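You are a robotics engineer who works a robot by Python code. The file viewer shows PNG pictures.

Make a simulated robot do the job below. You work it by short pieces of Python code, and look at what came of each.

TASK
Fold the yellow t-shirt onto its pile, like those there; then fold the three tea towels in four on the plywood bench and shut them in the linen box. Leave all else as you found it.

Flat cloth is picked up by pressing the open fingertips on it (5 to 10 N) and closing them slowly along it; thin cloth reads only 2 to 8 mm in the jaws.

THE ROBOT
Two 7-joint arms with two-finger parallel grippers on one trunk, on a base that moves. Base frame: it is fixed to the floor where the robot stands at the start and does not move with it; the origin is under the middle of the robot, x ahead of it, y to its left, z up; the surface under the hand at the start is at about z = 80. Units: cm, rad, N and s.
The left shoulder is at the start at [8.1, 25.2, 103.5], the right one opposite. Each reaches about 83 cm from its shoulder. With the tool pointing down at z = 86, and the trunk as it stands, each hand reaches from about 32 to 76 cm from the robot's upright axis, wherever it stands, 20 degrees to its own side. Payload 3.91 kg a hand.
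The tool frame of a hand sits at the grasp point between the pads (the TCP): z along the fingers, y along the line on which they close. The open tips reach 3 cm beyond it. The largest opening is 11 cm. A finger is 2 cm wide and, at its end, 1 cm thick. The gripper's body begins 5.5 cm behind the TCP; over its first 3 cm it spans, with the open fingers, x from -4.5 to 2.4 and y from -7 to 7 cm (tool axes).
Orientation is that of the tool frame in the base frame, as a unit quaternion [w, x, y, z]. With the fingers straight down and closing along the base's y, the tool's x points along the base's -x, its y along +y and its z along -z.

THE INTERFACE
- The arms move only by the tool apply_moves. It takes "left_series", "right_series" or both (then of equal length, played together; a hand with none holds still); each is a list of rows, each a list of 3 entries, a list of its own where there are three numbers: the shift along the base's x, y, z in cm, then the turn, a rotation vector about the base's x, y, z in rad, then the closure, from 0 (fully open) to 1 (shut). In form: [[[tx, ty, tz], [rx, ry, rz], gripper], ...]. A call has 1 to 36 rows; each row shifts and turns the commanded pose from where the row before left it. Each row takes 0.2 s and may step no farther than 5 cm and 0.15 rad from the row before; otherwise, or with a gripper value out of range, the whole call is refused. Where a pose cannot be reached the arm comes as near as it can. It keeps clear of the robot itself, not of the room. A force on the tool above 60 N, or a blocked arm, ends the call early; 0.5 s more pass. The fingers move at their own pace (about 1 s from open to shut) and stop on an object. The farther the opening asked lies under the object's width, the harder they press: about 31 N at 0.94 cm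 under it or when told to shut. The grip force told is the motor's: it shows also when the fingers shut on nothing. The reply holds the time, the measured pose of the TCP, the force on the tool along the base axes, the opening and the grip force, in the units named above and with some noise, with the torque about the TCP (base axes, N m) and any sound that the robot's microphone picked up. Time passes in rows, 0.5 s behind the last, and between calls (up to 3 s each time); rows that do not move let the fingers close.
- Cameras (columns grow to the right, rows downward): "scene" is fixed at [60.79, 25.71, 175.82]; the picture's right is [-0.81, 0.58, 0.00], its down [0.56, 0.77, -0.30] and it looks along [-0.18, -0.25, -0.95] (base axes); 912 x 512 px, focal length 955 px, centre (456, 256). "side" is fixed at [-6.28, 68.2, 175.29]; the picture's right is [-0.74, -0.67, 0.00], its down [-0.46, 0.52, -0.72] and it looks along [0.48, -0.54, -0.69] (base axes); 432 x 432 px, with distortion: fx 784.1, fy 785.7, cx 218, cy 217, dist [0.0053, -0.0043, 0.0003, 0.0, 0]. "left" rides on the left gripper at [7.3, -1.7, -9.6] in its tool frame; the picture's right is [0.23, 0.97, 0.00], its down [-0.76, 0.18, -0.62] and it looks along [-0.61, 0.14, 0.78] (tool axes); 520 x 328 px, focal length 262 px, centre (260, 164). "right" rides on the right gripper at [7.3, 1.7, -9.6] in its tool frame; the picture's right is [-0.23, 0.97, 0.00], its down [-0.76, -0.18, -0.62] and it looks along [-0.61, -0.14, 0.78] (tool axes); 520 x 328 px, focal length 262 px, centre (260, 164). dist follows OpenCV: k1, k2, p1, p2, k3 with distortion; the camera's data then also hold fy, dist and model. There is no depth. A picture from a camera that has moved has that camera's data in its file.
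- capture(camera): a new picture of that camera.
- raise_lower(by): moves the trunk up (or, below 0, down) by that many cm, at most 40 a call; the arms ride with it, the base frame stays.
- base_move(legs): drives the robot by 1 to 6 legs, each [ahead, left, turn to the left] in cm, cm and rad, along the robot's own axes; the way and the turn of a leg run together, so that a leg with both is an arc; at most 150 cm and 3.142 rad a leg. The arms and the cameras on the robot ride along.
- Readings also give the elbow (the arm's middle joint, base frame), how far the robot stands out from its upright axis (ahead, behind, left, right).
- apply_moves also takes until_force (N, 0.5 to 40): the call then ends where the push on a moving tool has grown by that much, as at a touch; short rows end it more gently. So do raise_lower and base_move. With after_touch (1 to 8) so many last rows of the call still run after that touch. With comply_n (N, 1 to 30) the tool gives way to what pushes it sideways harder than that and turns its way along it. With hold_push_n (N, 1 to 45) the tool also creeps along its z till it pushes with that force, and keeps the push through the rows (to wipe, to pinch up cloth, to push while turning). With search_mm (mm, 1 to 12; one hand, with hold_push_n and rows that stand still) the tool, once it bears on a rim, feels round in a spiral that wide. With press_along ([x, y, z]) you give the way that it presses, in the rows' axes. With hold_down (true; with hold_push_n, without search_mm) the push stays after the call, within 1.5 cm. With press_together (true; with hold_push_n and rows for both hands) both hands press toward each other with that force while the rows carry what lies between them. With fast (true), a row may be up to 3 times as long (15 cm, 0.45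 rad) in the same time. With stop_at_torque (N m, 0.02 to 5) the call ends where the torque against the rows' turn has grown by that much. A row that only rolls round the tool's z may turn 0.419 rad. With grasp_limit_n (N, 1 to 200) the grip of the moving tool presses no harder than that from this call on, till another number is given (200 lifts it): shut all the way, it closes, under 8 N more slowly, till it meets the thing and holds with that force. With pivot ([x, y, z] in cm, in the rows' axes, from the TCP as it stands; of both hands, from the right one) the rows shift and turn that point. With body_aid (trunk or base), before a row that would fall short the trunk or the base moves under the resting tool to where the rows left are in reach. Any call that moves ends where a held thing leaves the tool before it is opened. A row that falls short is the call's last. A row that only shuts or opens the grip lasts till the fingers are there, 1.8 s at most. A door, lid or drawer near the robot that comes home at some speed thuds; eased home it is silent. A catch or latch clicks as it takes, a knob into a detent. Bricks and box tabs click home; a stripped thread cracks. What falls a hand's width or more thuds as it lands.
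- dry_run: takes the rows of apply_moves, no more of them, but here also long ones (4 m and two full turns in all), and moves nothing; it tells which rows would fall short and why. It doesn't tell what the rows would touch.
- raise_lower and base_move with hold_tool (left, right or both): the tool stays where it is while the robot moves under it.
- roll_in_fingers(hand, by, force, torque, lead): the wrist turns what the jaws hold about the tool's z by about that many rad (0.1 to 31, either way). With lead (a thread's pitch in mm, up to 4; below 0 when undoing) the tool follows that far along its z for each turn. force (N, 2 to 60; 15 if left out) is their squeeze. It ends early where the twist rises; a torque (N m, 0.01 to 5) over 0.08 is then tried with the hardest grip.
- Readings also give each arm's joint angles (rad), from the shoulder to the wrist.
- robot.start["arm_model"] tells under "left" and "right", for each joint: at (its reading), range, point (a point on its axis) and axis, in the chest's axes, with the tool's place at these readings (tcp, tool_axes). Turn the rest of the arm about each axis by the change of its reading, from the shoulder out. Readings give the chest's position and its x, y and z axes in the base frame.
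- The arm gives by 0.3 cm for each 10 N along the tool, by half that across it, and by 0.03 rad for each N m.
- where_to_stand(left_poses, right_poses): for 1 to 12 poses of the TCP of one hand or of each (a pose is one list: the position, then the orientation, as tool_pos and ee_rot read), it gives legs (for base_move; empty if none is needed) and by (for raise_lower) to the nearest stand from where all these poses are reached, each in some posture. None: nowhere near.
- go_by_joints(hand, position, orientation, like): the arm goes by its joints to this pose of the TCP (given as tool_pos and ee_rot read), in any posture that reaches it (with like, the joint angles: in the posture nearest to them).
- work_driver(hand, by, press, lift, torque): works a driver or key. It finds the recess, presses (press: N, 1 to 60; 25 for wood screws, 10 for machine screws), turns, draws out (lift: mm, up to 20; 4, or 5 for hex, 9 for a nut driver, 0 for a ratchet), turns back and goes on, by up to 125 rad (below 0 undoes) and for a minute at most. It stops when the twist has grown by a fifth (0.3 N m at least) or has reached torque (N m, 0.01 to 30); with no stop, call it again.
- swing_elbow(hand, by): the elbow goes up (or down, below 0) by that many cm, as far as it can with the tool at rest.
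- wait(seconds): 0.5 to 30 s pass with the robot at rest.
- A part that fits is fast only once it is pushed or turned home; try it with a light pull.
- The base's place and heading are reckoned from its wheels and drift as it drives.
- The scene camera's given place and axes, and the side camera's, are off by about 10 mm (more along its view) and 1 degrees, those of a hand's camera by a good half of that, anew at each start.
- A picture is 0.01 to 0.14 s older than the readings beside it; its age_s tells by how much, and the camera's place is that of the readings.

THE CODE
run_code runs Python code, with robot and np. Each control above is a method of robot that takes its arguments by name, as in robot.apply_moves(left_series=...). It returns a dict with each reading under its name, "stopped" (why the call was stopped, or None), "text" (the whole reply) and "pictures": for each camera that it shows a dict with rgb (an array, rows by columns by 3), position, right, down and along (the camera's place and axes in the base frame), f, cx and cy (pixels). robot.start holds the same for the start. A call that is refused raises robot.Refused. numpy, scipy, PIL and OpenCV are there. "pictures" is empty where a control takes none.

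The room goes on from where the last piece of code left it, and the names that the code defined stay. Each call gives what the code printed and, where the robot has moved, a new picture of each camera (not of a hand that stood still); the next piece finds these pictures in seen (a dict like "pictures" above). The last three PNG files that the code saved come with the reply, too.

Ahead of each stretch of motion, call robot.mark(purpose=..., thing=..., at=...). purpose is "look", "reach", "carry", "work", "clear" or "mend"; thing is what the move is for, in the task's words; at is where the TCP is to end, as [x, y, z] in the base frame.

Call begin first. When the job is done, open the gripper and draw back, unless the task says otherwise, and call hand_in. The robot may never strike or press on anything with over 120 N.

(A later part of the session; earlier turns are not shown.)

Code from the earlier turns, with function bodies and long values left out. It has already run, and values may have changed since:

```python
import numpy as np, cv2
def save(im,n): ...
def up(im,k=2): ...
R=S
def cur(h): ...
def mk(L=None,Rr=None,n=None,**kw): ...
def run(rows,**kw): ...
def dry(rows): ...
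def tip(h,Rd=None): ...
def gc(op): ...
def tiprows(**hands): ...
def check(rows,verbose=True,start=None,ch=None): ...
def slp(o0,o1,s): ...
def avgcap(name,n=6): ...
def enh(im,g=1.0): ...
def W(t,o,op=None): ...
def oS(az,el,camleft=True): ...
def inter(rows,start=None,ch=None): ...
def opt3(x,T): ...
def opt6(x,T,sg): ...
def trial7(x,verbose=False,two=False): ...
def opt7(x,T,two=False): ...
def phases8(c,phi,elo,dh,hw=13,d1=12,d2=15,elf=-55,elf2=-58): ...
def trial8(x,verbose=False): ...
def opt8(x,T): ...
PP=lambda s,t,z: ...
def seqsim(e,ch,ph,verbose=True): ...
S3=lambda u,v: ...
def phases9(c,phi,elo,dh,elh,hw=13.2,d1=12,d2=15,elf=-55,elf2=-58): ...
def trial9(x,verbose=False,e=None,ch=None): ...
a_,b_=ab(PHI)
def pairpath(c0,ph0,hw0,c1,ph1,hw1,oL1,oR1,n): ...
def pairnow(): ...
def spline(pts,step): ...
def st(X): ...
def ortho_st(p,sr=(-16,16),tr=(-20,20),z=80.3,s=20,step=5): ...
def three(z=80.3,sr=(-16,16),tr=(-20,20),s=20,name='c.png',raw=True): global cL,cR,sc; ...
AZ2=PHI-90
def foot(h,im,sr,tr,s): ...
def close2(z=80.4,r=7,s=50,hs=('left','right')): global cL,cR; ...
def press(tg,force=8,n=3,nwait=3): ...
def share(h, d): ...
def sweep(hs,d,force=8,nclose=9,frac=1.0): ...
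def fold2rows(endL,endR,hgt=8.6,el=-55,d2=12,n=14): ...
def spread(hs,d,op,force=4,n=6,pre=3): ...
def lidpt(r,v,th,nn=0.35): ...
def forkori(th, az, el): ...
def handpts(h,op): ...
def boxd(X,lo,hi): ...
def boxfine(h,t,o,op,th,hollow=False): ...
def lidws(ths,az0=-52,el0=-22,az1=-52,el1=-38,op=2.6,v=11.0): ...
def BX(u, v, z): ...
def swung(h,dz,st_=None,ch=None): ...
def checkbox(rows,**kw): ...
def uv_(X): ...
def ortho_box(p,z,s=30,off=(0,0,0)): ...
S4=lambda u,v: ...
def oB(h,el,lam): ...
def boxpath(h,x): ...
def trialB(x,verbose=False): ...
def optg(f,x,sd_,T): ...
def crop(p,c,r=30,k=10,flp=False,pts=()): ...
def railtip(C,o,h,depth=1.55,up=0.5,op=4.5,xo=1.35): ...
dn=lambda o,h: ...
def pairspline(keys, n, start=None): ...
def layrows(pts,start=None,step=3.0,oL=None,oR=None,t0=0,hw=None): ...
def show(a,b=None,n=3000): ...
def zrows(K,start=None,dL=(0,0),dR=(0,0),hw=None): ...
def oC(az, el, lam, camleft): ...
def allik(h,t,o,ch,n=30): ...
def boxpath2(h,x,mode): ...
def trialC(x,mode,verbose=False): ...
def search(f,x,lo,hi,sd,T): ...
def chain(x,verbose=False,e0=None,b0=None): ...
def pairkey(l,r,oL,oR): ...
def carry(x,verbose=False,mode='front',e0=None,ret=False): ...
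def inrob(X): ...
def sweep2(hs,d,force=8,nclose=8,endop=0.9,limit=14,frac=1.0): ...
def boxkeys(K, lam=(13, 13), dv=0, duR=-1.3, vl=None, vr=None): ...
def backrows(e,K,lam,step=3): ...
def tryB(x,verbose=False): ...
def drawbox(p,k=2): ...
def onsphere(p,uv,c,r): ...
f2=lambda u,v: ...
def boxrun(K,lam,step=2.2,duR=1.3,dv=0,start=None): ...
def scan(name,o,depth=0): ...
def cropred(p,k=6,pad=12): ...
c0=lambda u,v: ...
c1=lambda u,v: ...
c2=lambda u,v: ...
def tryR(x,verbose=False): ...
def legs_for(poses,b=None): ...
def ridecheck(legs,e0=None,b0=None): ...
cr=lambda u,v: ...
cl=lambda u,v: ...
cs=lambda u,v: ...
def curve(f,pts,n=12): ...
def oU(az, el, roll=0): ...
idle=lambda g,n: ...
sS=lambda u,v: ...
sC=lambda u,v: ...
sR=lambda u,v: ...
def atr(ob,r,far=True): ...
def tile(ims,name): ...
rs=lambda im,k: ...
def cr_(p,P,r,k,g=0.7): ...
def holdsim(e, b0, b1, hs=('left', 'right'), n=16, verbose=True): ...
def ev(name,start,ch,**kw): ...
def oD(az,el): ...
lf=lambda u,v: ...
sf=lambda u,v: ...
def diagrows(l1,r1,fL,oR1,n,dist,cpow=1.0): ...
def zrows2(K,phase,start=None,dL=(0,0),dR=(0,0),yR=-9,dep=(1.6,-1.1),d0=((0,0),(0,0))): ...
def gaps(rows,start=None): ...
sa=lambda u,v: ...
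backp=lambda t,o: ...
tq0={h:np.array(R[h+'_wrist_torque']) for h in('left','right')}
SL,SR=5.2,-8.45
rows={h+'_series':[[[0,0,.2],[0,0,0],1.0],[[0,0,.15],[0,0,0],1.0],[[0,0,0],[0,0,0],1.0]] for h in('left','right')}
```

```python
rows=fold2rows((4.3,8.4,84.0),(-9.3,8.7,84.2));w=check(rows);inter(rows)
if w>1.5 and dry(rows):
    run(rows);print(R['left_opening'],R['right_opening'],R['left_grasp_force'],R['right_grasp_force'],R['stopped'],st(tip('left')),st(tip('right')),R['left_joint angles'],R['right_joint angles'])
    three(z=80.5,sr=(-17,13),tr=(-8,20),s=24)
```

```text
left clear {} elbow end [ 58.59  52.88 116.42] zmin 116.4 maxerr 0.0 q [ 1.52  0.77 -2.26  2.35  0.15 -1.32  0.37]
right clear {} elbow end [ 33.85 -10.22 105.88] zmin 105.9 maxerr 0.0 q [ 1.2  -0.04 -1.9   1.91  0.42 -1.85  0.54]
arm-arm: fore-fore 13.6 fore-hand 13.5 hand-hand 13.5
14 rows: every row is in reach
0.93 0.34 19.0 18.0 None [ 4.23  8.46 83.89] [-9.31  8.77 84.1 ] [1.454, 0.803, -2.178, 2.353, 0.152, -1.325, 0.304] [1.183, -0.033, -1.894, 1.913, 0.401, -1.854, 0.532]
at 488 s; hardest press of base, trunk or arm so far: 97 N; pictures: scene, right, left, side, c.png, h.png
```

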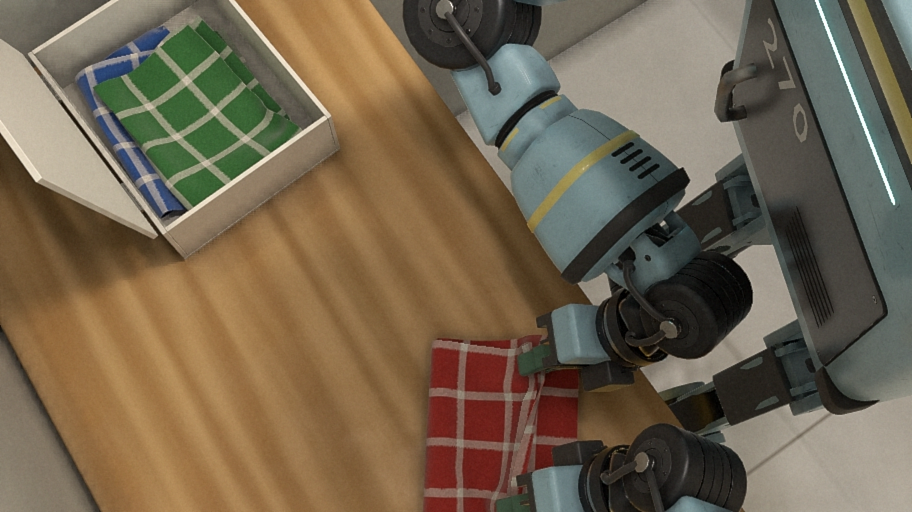

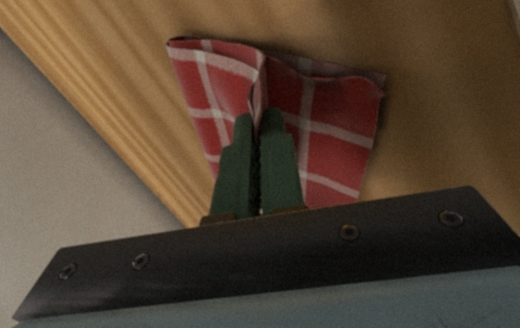

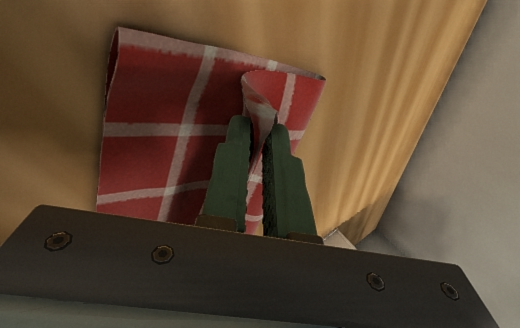

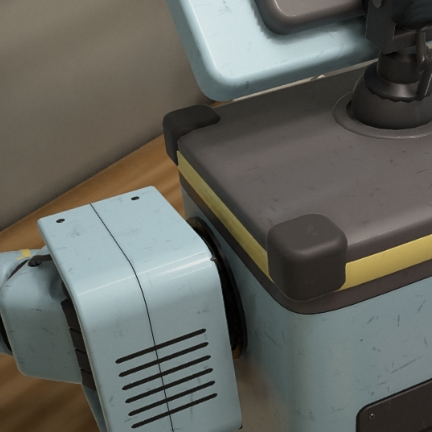

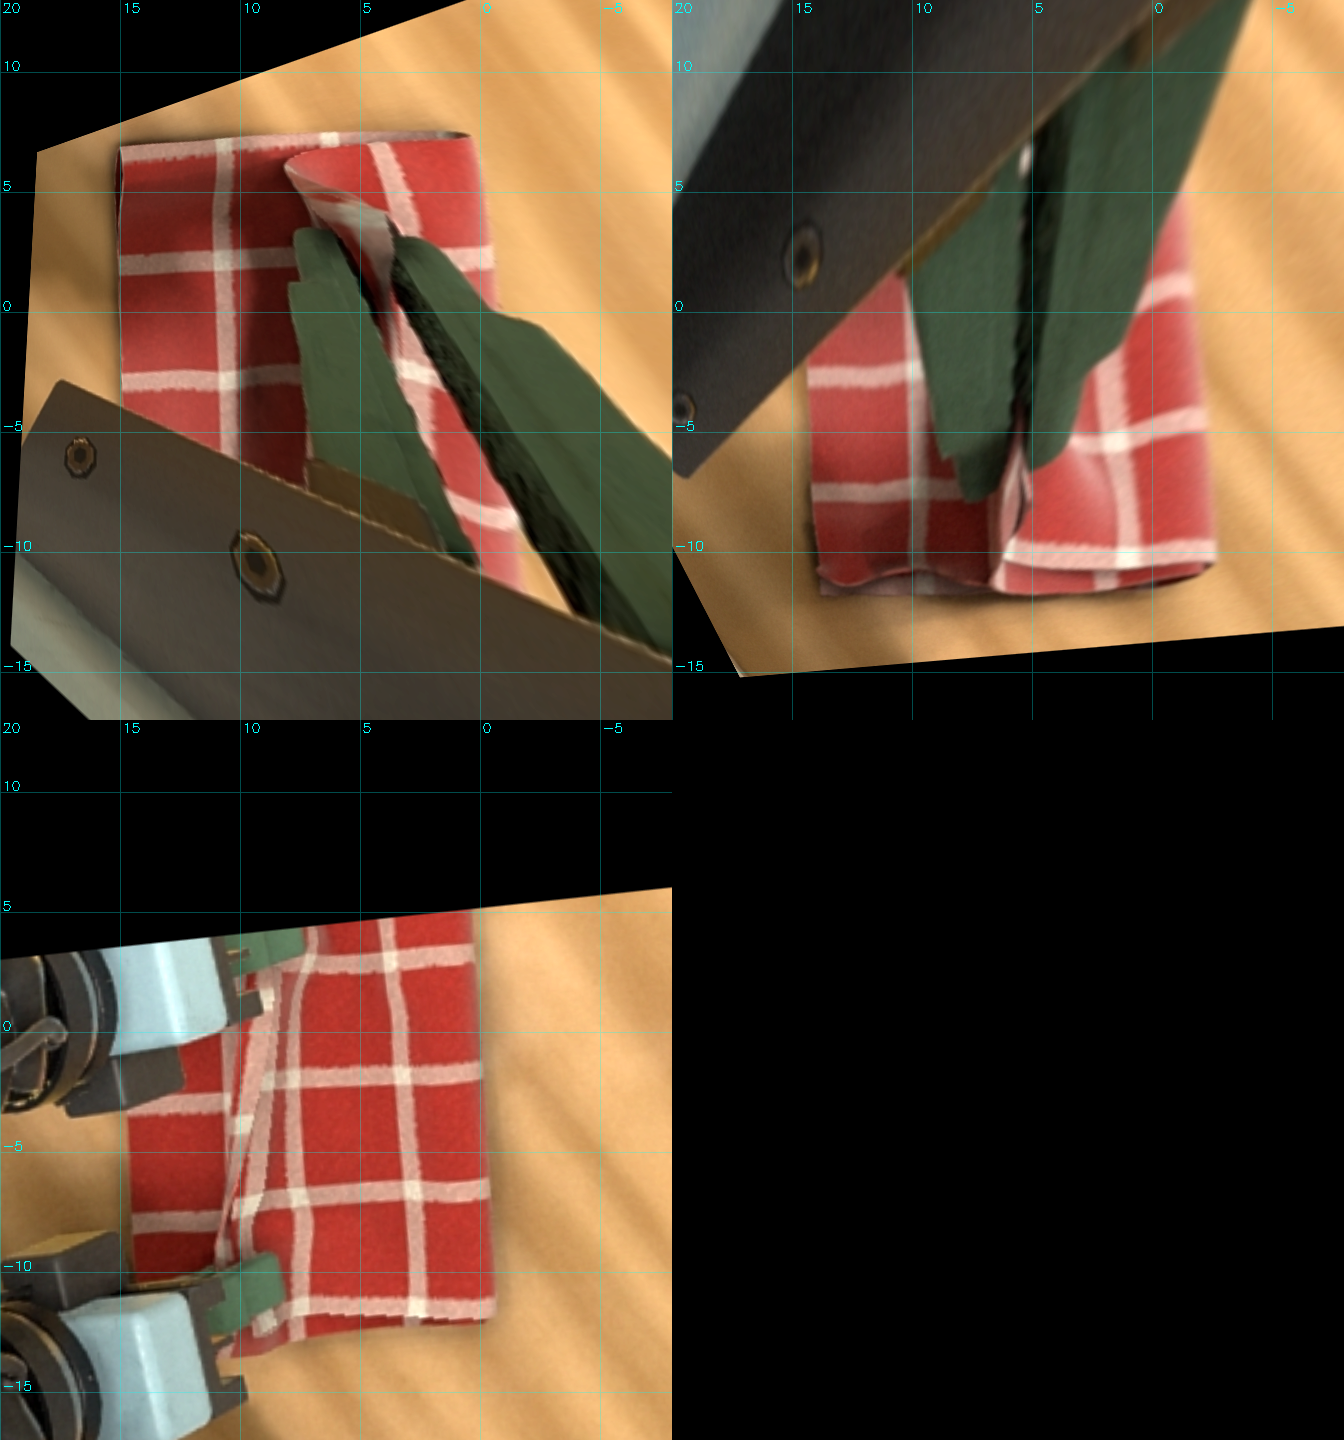

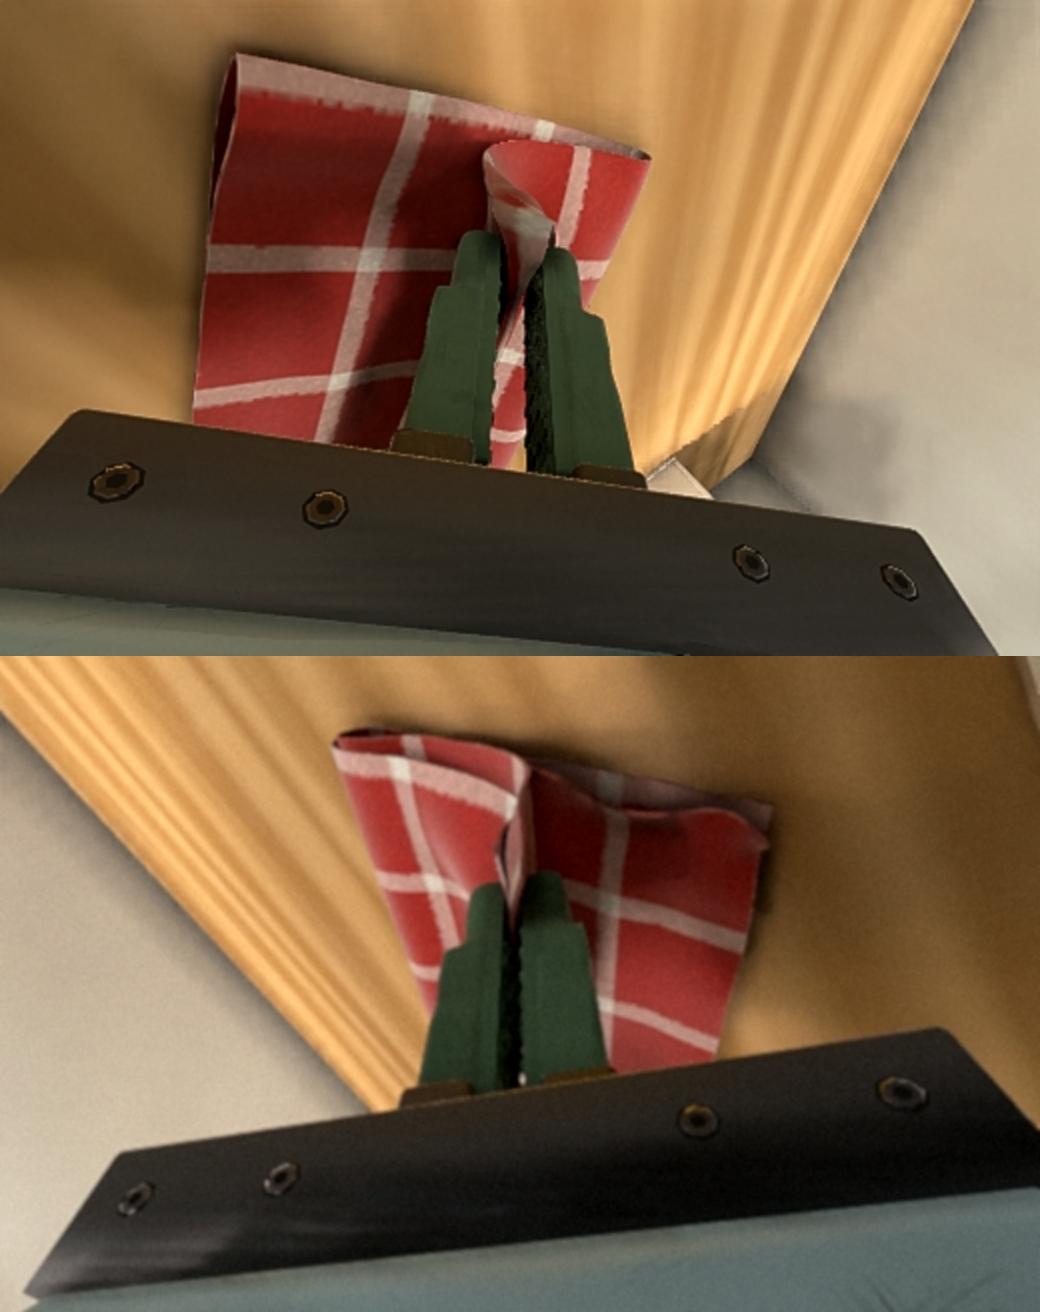

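```python
oL=oS(AZ2+10,-50);oR=oS(AZ2+12,-53,False);sl,sr_=4.25,-9.3
L=[(PP(sl,9.8,83.2),slp(cur('left')[1],oL,.6),1),(PP(sl,10.8,82.8),oL,1),(PP(sl,10.85,83.0),oL,gc(1.8)),(PP(sl,11.0,83.1),oL,gc(2.4)),(PP(sl,12.3,83.1),oL,gc(2.4)),(PP(sl,14,83.3),oL,gc(2.4)),(PP(sl,15.4,84.0),oL,gc(2.4)),(PP(sl,15.6,86.0),slp(oL,oS(AZ2+8,-60),.5),gc(3.0)),(PP(sl,14.5,87.8),oS(AZ2+8,-60),gc(3.6))]
Rr=[(PP(sr_,9.8,83.4),slp(cur('right')[1],oR,.6),1),(PP(sr_,10.6,83.0),oR,1),(PP(sr_,10.65,83.1),oR,gc(1.4)),(PP(sr_,10.8,83.2),oR,gc(2.2)),(PP(sr_,12.1,83.2),oR,gc(2.2)),(PP(sr_,13.7,83.4),oR,gc(2.2)),(PP(sr_,15.0,84.2),oR,gc(2.2)),(PP(sr_,15.2,86.2),slp(oR,oS(AZ2+10,-63,False),.5),gc(3.0)),(PP(sr_,14.2,88),oS(AZ2+10,-63,False),gc(3.6))]
rows=tiprows(left=L,right=Rr)
w=check(rows);inter(rows);print(dry(rows))
```

```text
left clear {'bench': (4.8, 'body')} elbow end [ 56.93  57.34 116.77] zmin 112.8 maxerr 2.8 q [ 1.5   0.91 -2.21  2.49  0.21 -1.3   0.2 ]
right clear {'bench': (5.6, 'body')} elbow end [ 35.45  -7.61 107.4 ] zmin 103.5 maxerr 0.0 q [ 1.24 -0.13 -1.83  1.99  0.66 -1.94  0.67]
arm-arm: fore-fore 13.8 fore-hand 13.7 hand-hand 13.5
9 rows: left hand would fall short: row 8, 9 (row 8: joint 4 at its end (1 is at the shoulder); short by 1.5 cm and 0.052 rad; the last pose is in reach with the trunk moved by -45.0 cm; with body_aid the robot looks for a place from which the rows are in reach)
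right hand would fall short: row 7 (row 7: the arm would meet the robot's body; short by 0.8 cm and 0.0 rad; another posture of the arm reaches the last pose; with body_aid the robot looks for a place from which the rows are in reach)
False
at 488 s; hardest press of base, trunk or arm so far: 97 N; pictures: scene, side
```

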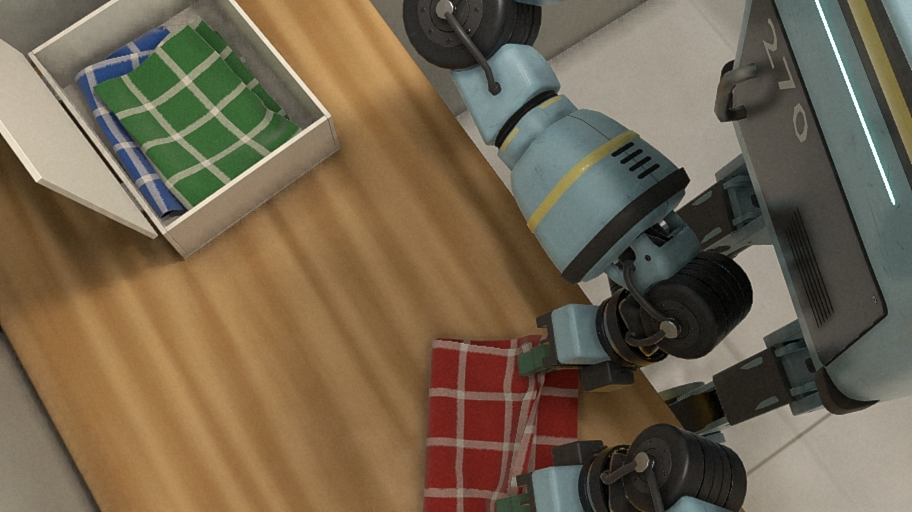

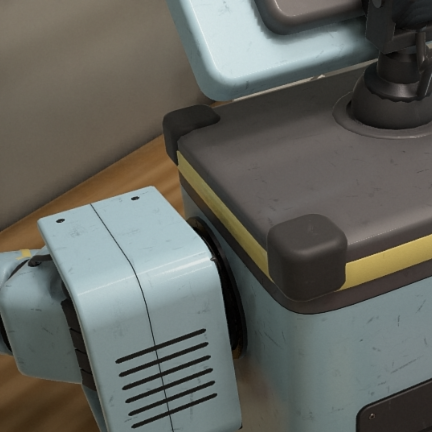

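```python
fl_=lambda el:oS(AZ2+10,el);fr_=lambda el:oS(AZ2+12,el,False)
L=[(PP(sl,9.8,83.2),fl_(-53),1),(PP(sl,10.8,82.8),fl_(-52),1),(PP(sl,10.85,83.0),fl_(-52),gc(1.8)),(PP(sl,11.0,83.1),fl_(-54),gc(2.4)),(PP(sl,12.3,83.0),fl_(-58),gc(2.4)),(PP(sl,14,83.1),fl_(-63),gc(2.4)),(PP(sl,15.5,83.7),fl_(-69),gc(2.4)),(PP(sl,15.6,85.6),fl_(-75),gc(3.0)),(PP(sl,14.2,87.2),fl_(-80),gc(3.6))]
Rr=[(PP(sr_,9.8,83.4),fr_(-55),1),(PP(sr_,10.6,83.0),fr_(-55),1),(PP(sr_,10.65,83.1),fr_(-55),gc(1.4)),(PP(sr_,10.8,83.2),fr_(-57),gc(2.2)),(PP(sr_,12.1,83.1),fr_(-61),gc(2.2)),(PP(sr_,13.7,83.2),fr_(-66),gc(2.2)),(PP(sr_,15.0,83.9),fr_(-71),gc(2.2)),(PP(sr_,15.2,85.8),fr_(-77),gc(3.0)),(PP(sr_,13.9,87.4),fr_(-82),gc(3.6))]
rows=tiprows(left=L,right=Rr)
w=check(rows);inter(rows)
if w>1.5 and dry(rows):
    robot.mark(purpose='work',thing='red tea towel',at=list(map(float,PP(sr_,14,90))))
    run(rows);print(R['stopped'],R['left_joint angles'],R['right_joint angles'])
    three(z=80.8,sr=(-17,13),tr=(-8,20),s=24)
```

```text
left clear {'bench': (5.2, 'body')} elbow end [ 58.57  55.45 121.29] zmin 113.7 maxerr 0.0 q [ 1.71  0.87 -2.17  2.43  0.84 -1.21  0.04]
right clear {'bench': (5.9, 'body')} elbow end [ 32.68 -10.86 104.49] zmin 103.4 maxerr 0.0 q [ 1.13 -0.   -1.59  1.94  0.83 -1.84  0.39]
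arm-arm: fore-fore 13.6 fore-hand 13.6 hand-hand 13.6
9 rows: every row is in reach
None [1.637, 0.892, -2.087, 2.433, 0.841, -1.251, 0.0] [1.222, -0.009, -1.658, 1.943, 0.904, -1.759, 0.454]
at 491 s; hardest press of base, trunk or arm so far: 97 N; pictures: scene, right, left, side, c.png, h.png
```

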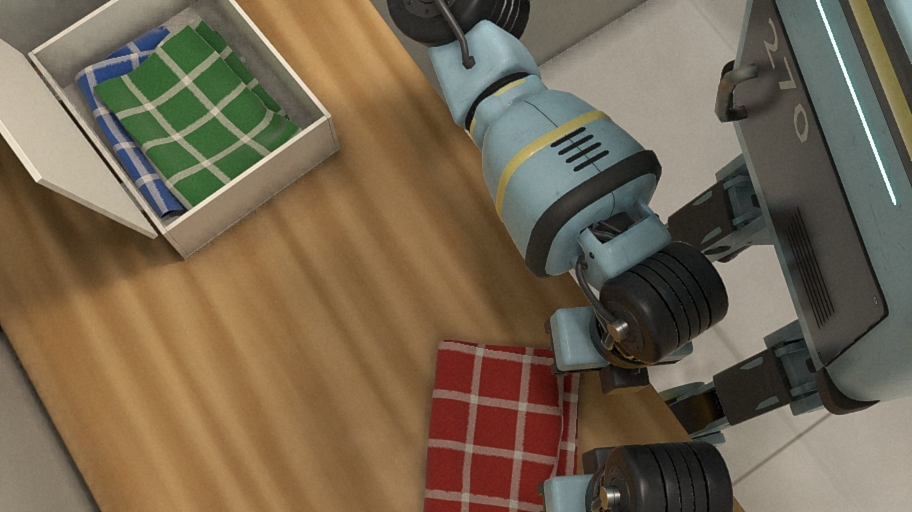

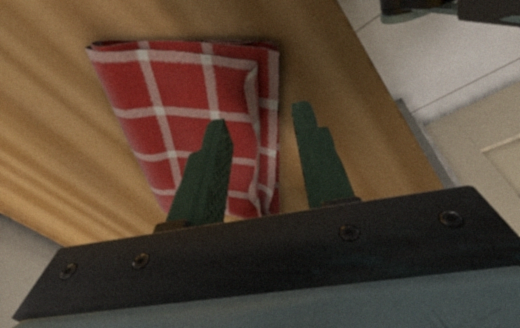

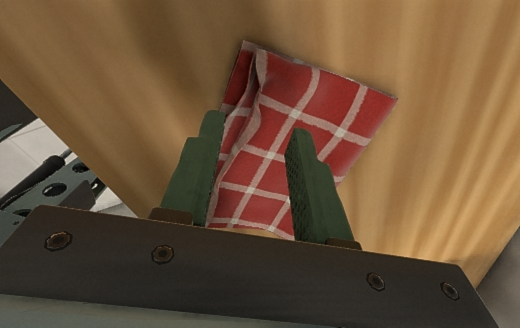

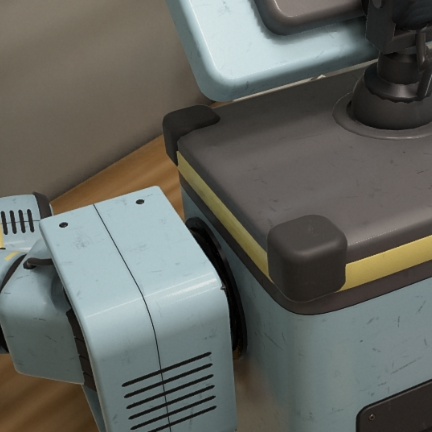

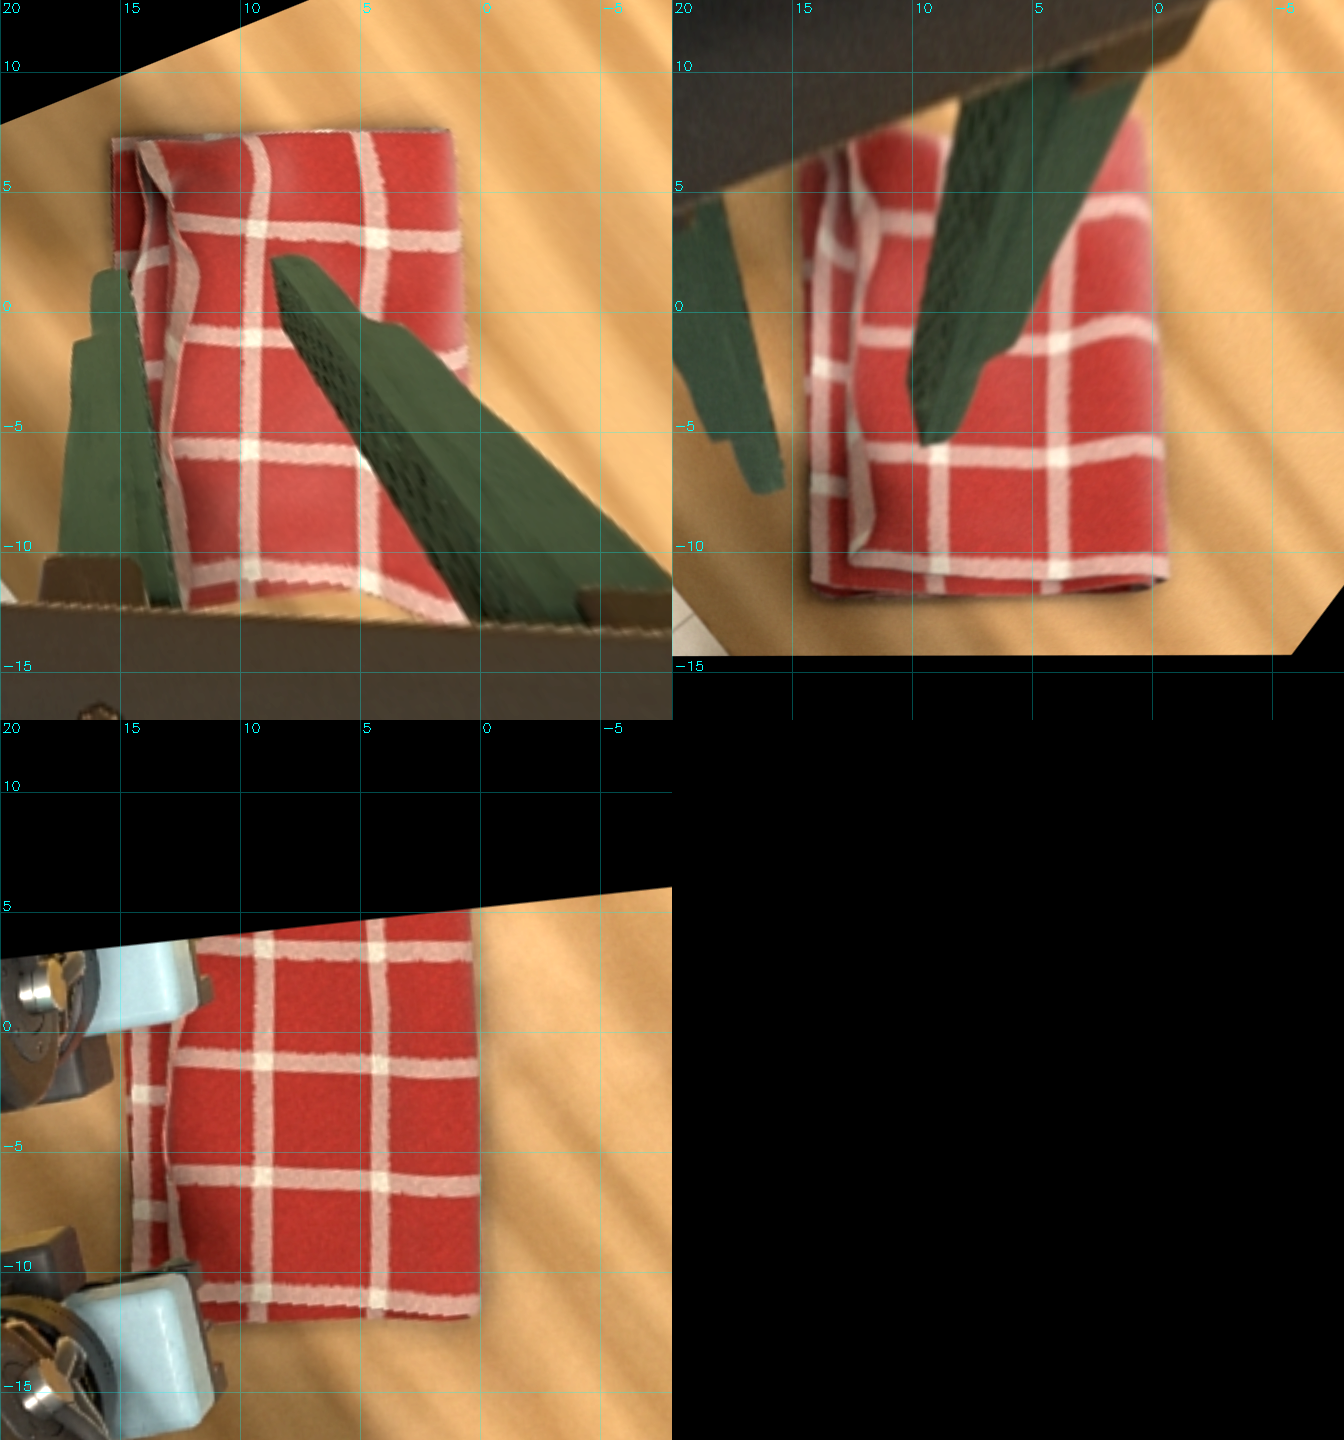

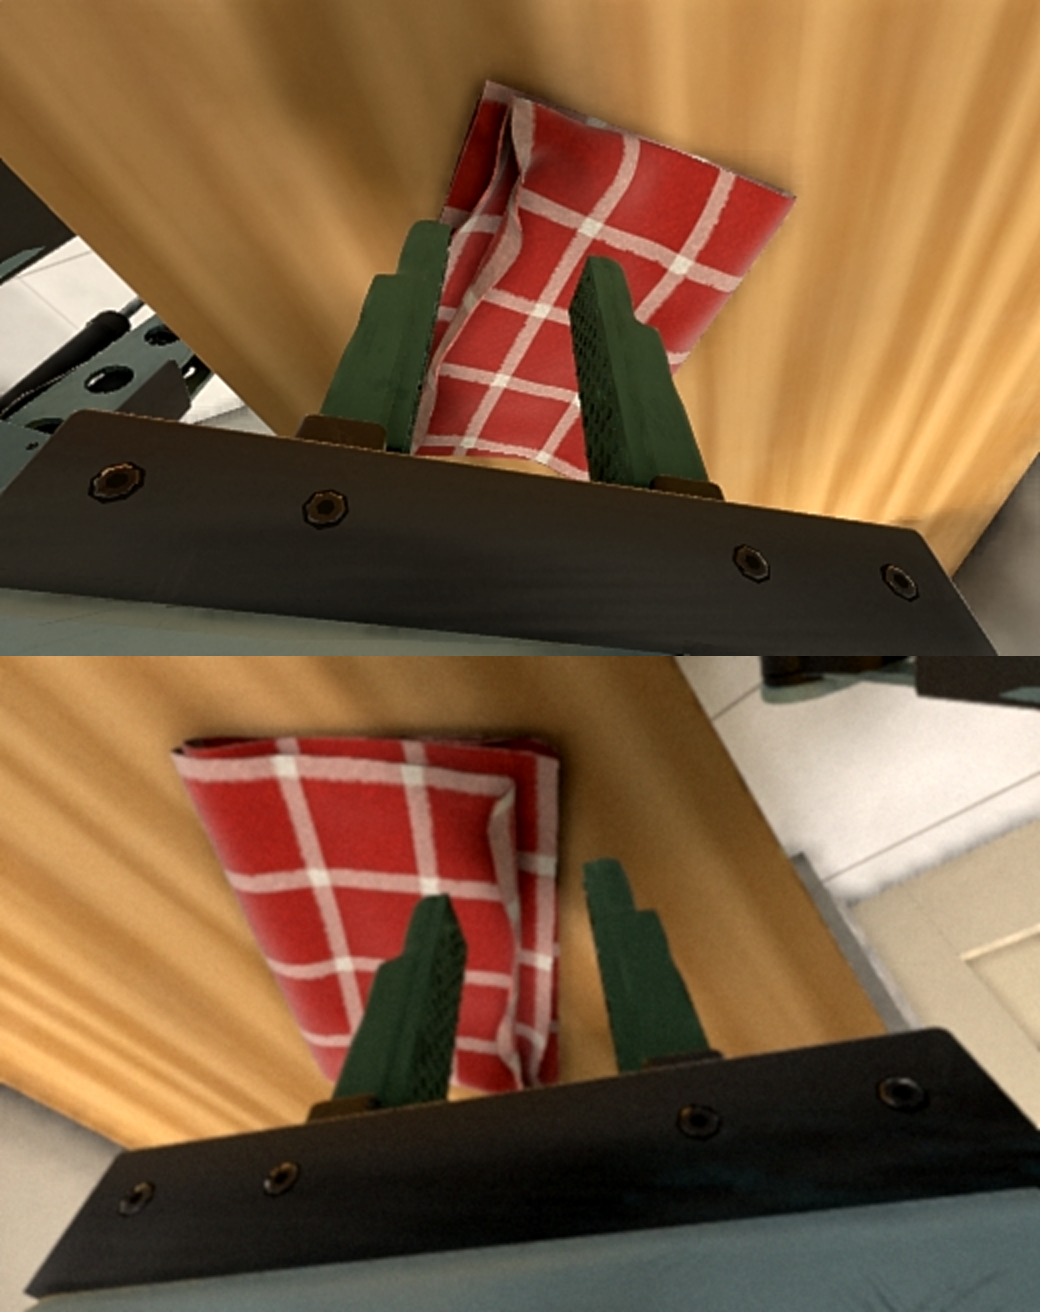

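```python
oL=oS(AZ2,-93.5);oR=oS(AZ2,-93.5,False)
rows=mk(L=[W(PP(3.5,10.6,85.8),slp(cur('left')[1],oL,.8),0.6),W(PP(3.3,10.1,82.7),oL,0.3)],Rr=[W(PP(-9.6,10.2,86),slp(cur('right')[1],oR,.8),0.6),W(PP(-9.7,9.7,82.7),oR,0.3)],n=6)
w=check(rows);inter(rows)
if w>1.5 and dry(rows):
    robot.mark(purpose='work',thing='red tea towel',at=list(map(float,PP(-9.7,12,84))))
    run(rows);print(R['stopped'],R['left_opening'],R['right_opening'])
    spread(['left','right'],b_,4.3,force=5,n=6,pre=5)
    print(R['stopped'],st(tip('left')),st(tip('right')),R['left_force'],R['right_force'],R['left_opening'],R['right_opening'])
    close2(z=81)
```

```text
left clear {} elbow end [ 59.98  49.86 119.23] zmin 119.2 maxerr 0.0 q [ 1.63  0.69 -2.08  2.07  1.22 -1.14 -0.41]
right clear {} elbow end [ 31.58 -14.3  104.8 ] zmin 104.8 maxerr 0.0 q [ 1.14  0.1  -1.56  1.75  1.   -1.6   0.37]
arm-arm: fore-fore 13.0 fore-hand 13.0 hand-hand 13.0
6 rows: every row is in reach
None 0.62 0.47
None [ 3.29 12.04 80.69] [-9.68 11.67 80.77] [-0.1, 0.4, 0.0] [-0.6, -0.2, 5.6] 4.28 4.28
at 497 s; hardest press of base, trunk or arm so far: 97 N; pictures: scene, right, left, side, c.png, h.png
```

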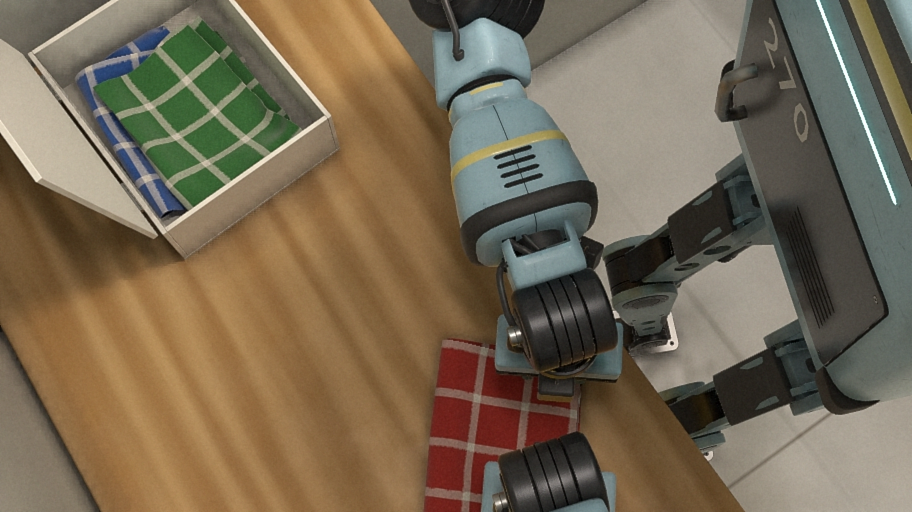

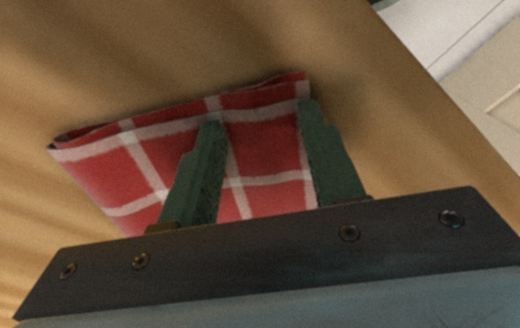

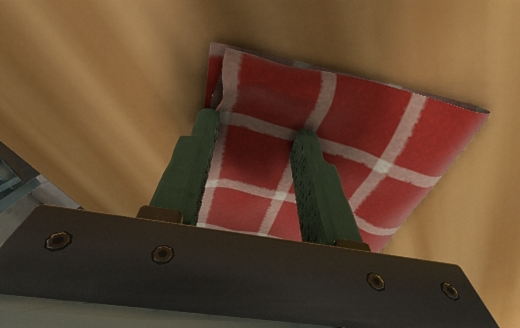

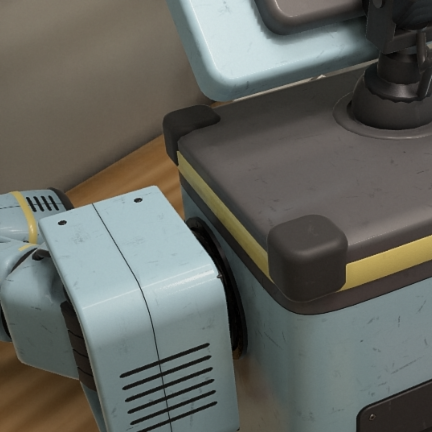

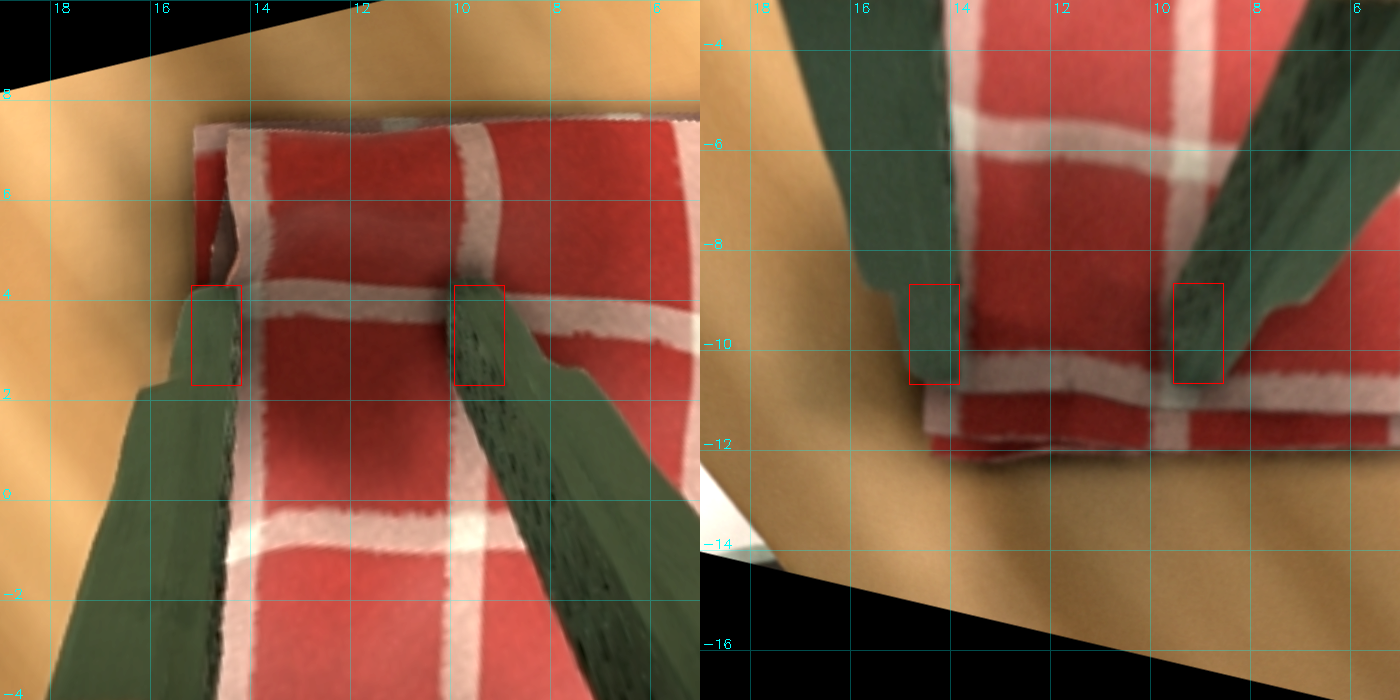

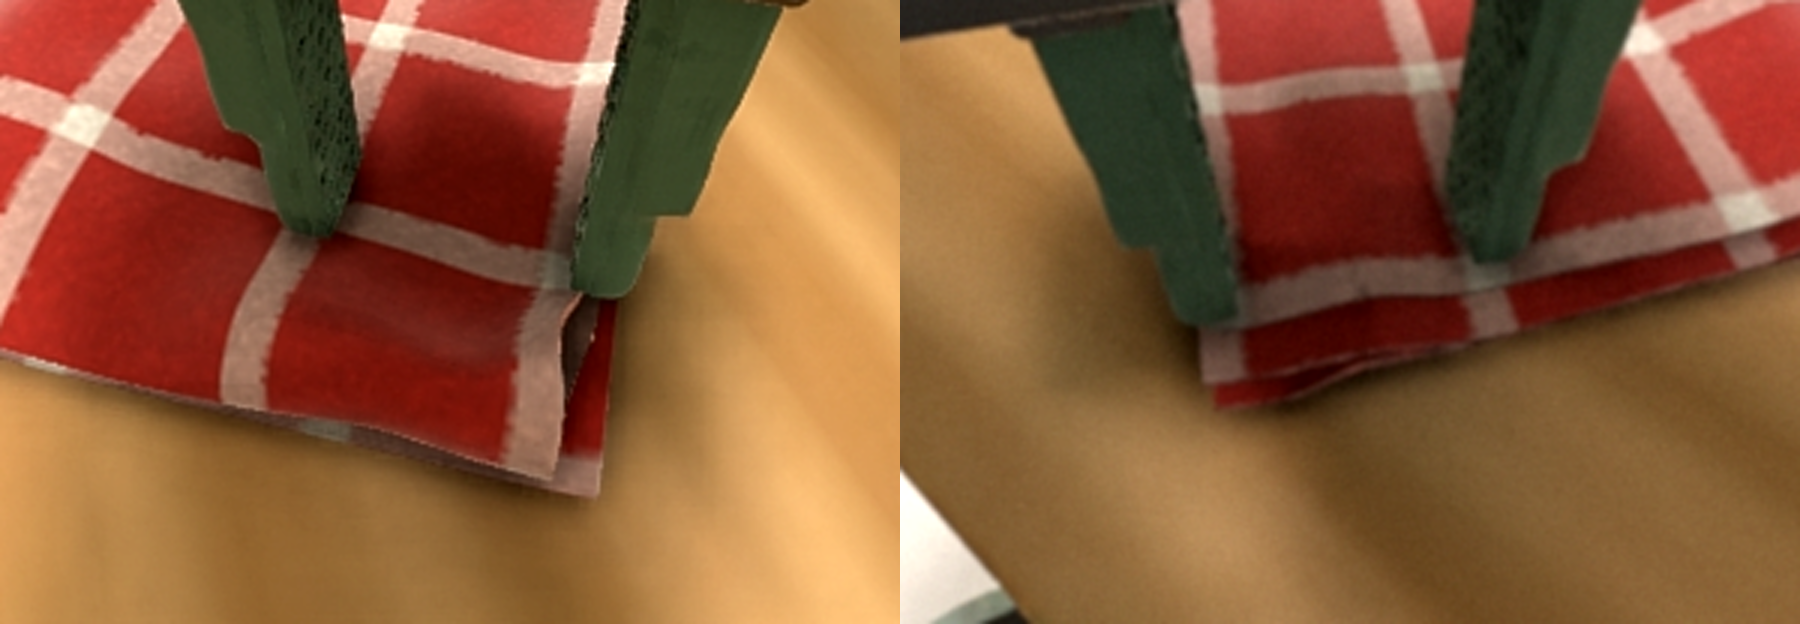

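```python
oL=oS(AZ2,-94);oR=oS(AZ2,-94,False)
rows=mk(L=[W(PP(3.4,11.8,83.3),cur('left')[1]),W(PP(4.2,7.4,85.6),oL,4.1),W(PP(4.9,2.3,84.4),oL,4.0)],Rr=[W(PP(-9.6,11.5,83.3),cur('right')[1]),W(PP(-9.2,7,85.7),oR,4.7),W(PP(-8.8,1.85,84.6),oR,4.9)],step=2.6)
w=check(rows);inter(rows)
if w>1.5 and dry(rows):
    robot.mark(purpose='reach',thing='red tea towel',at=list(map(float,PP(-8.8,1.85,83.5))))
    run(rows);print(R['stopped'],R['left_joint angles'],R['right_joint angles'],st(tip('left')),st(tip('right')),R['left_opening'],R['right_opening'])
    close2(z=81);save(up(enh(avgcap('scene',4)['rgb'][300:512,380:620]),4),'a.png')
```

```text
left clear {} elbow end [ 60.5   47.02 120.02] zmin 118.7 maxerr 0.0 q [ 1.66  0.61 -1.99  1.81  1.41 -1.17 -0.64]
right clear {} elbow end [ 32.63 -15.64 107.17] zmin 104.2 maxerr 0.0 q [ 1.21  0.13 -1.47  1.59  1.09 -1.59  0.16]
arm-arm: fore-fore 12.9 fore-hand 12.9 hand-hand 12.9
6 rows: every row is in reach
None [1.653, 0.613, -1.979, 1.805, 1.417, -1.176, -0.653] [1.203, 0.127, -1.457, 1.583, 1.084, -1.593, 0.162] [ 4.9   2.19 84.46] [-8.83  1.85 84.4 ] 3.97 4.87
at 499 s; hardest press of base, trunk or arm so far: 97 N; pictures: scene, right, left, side, c.png, h.png, a.png
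```

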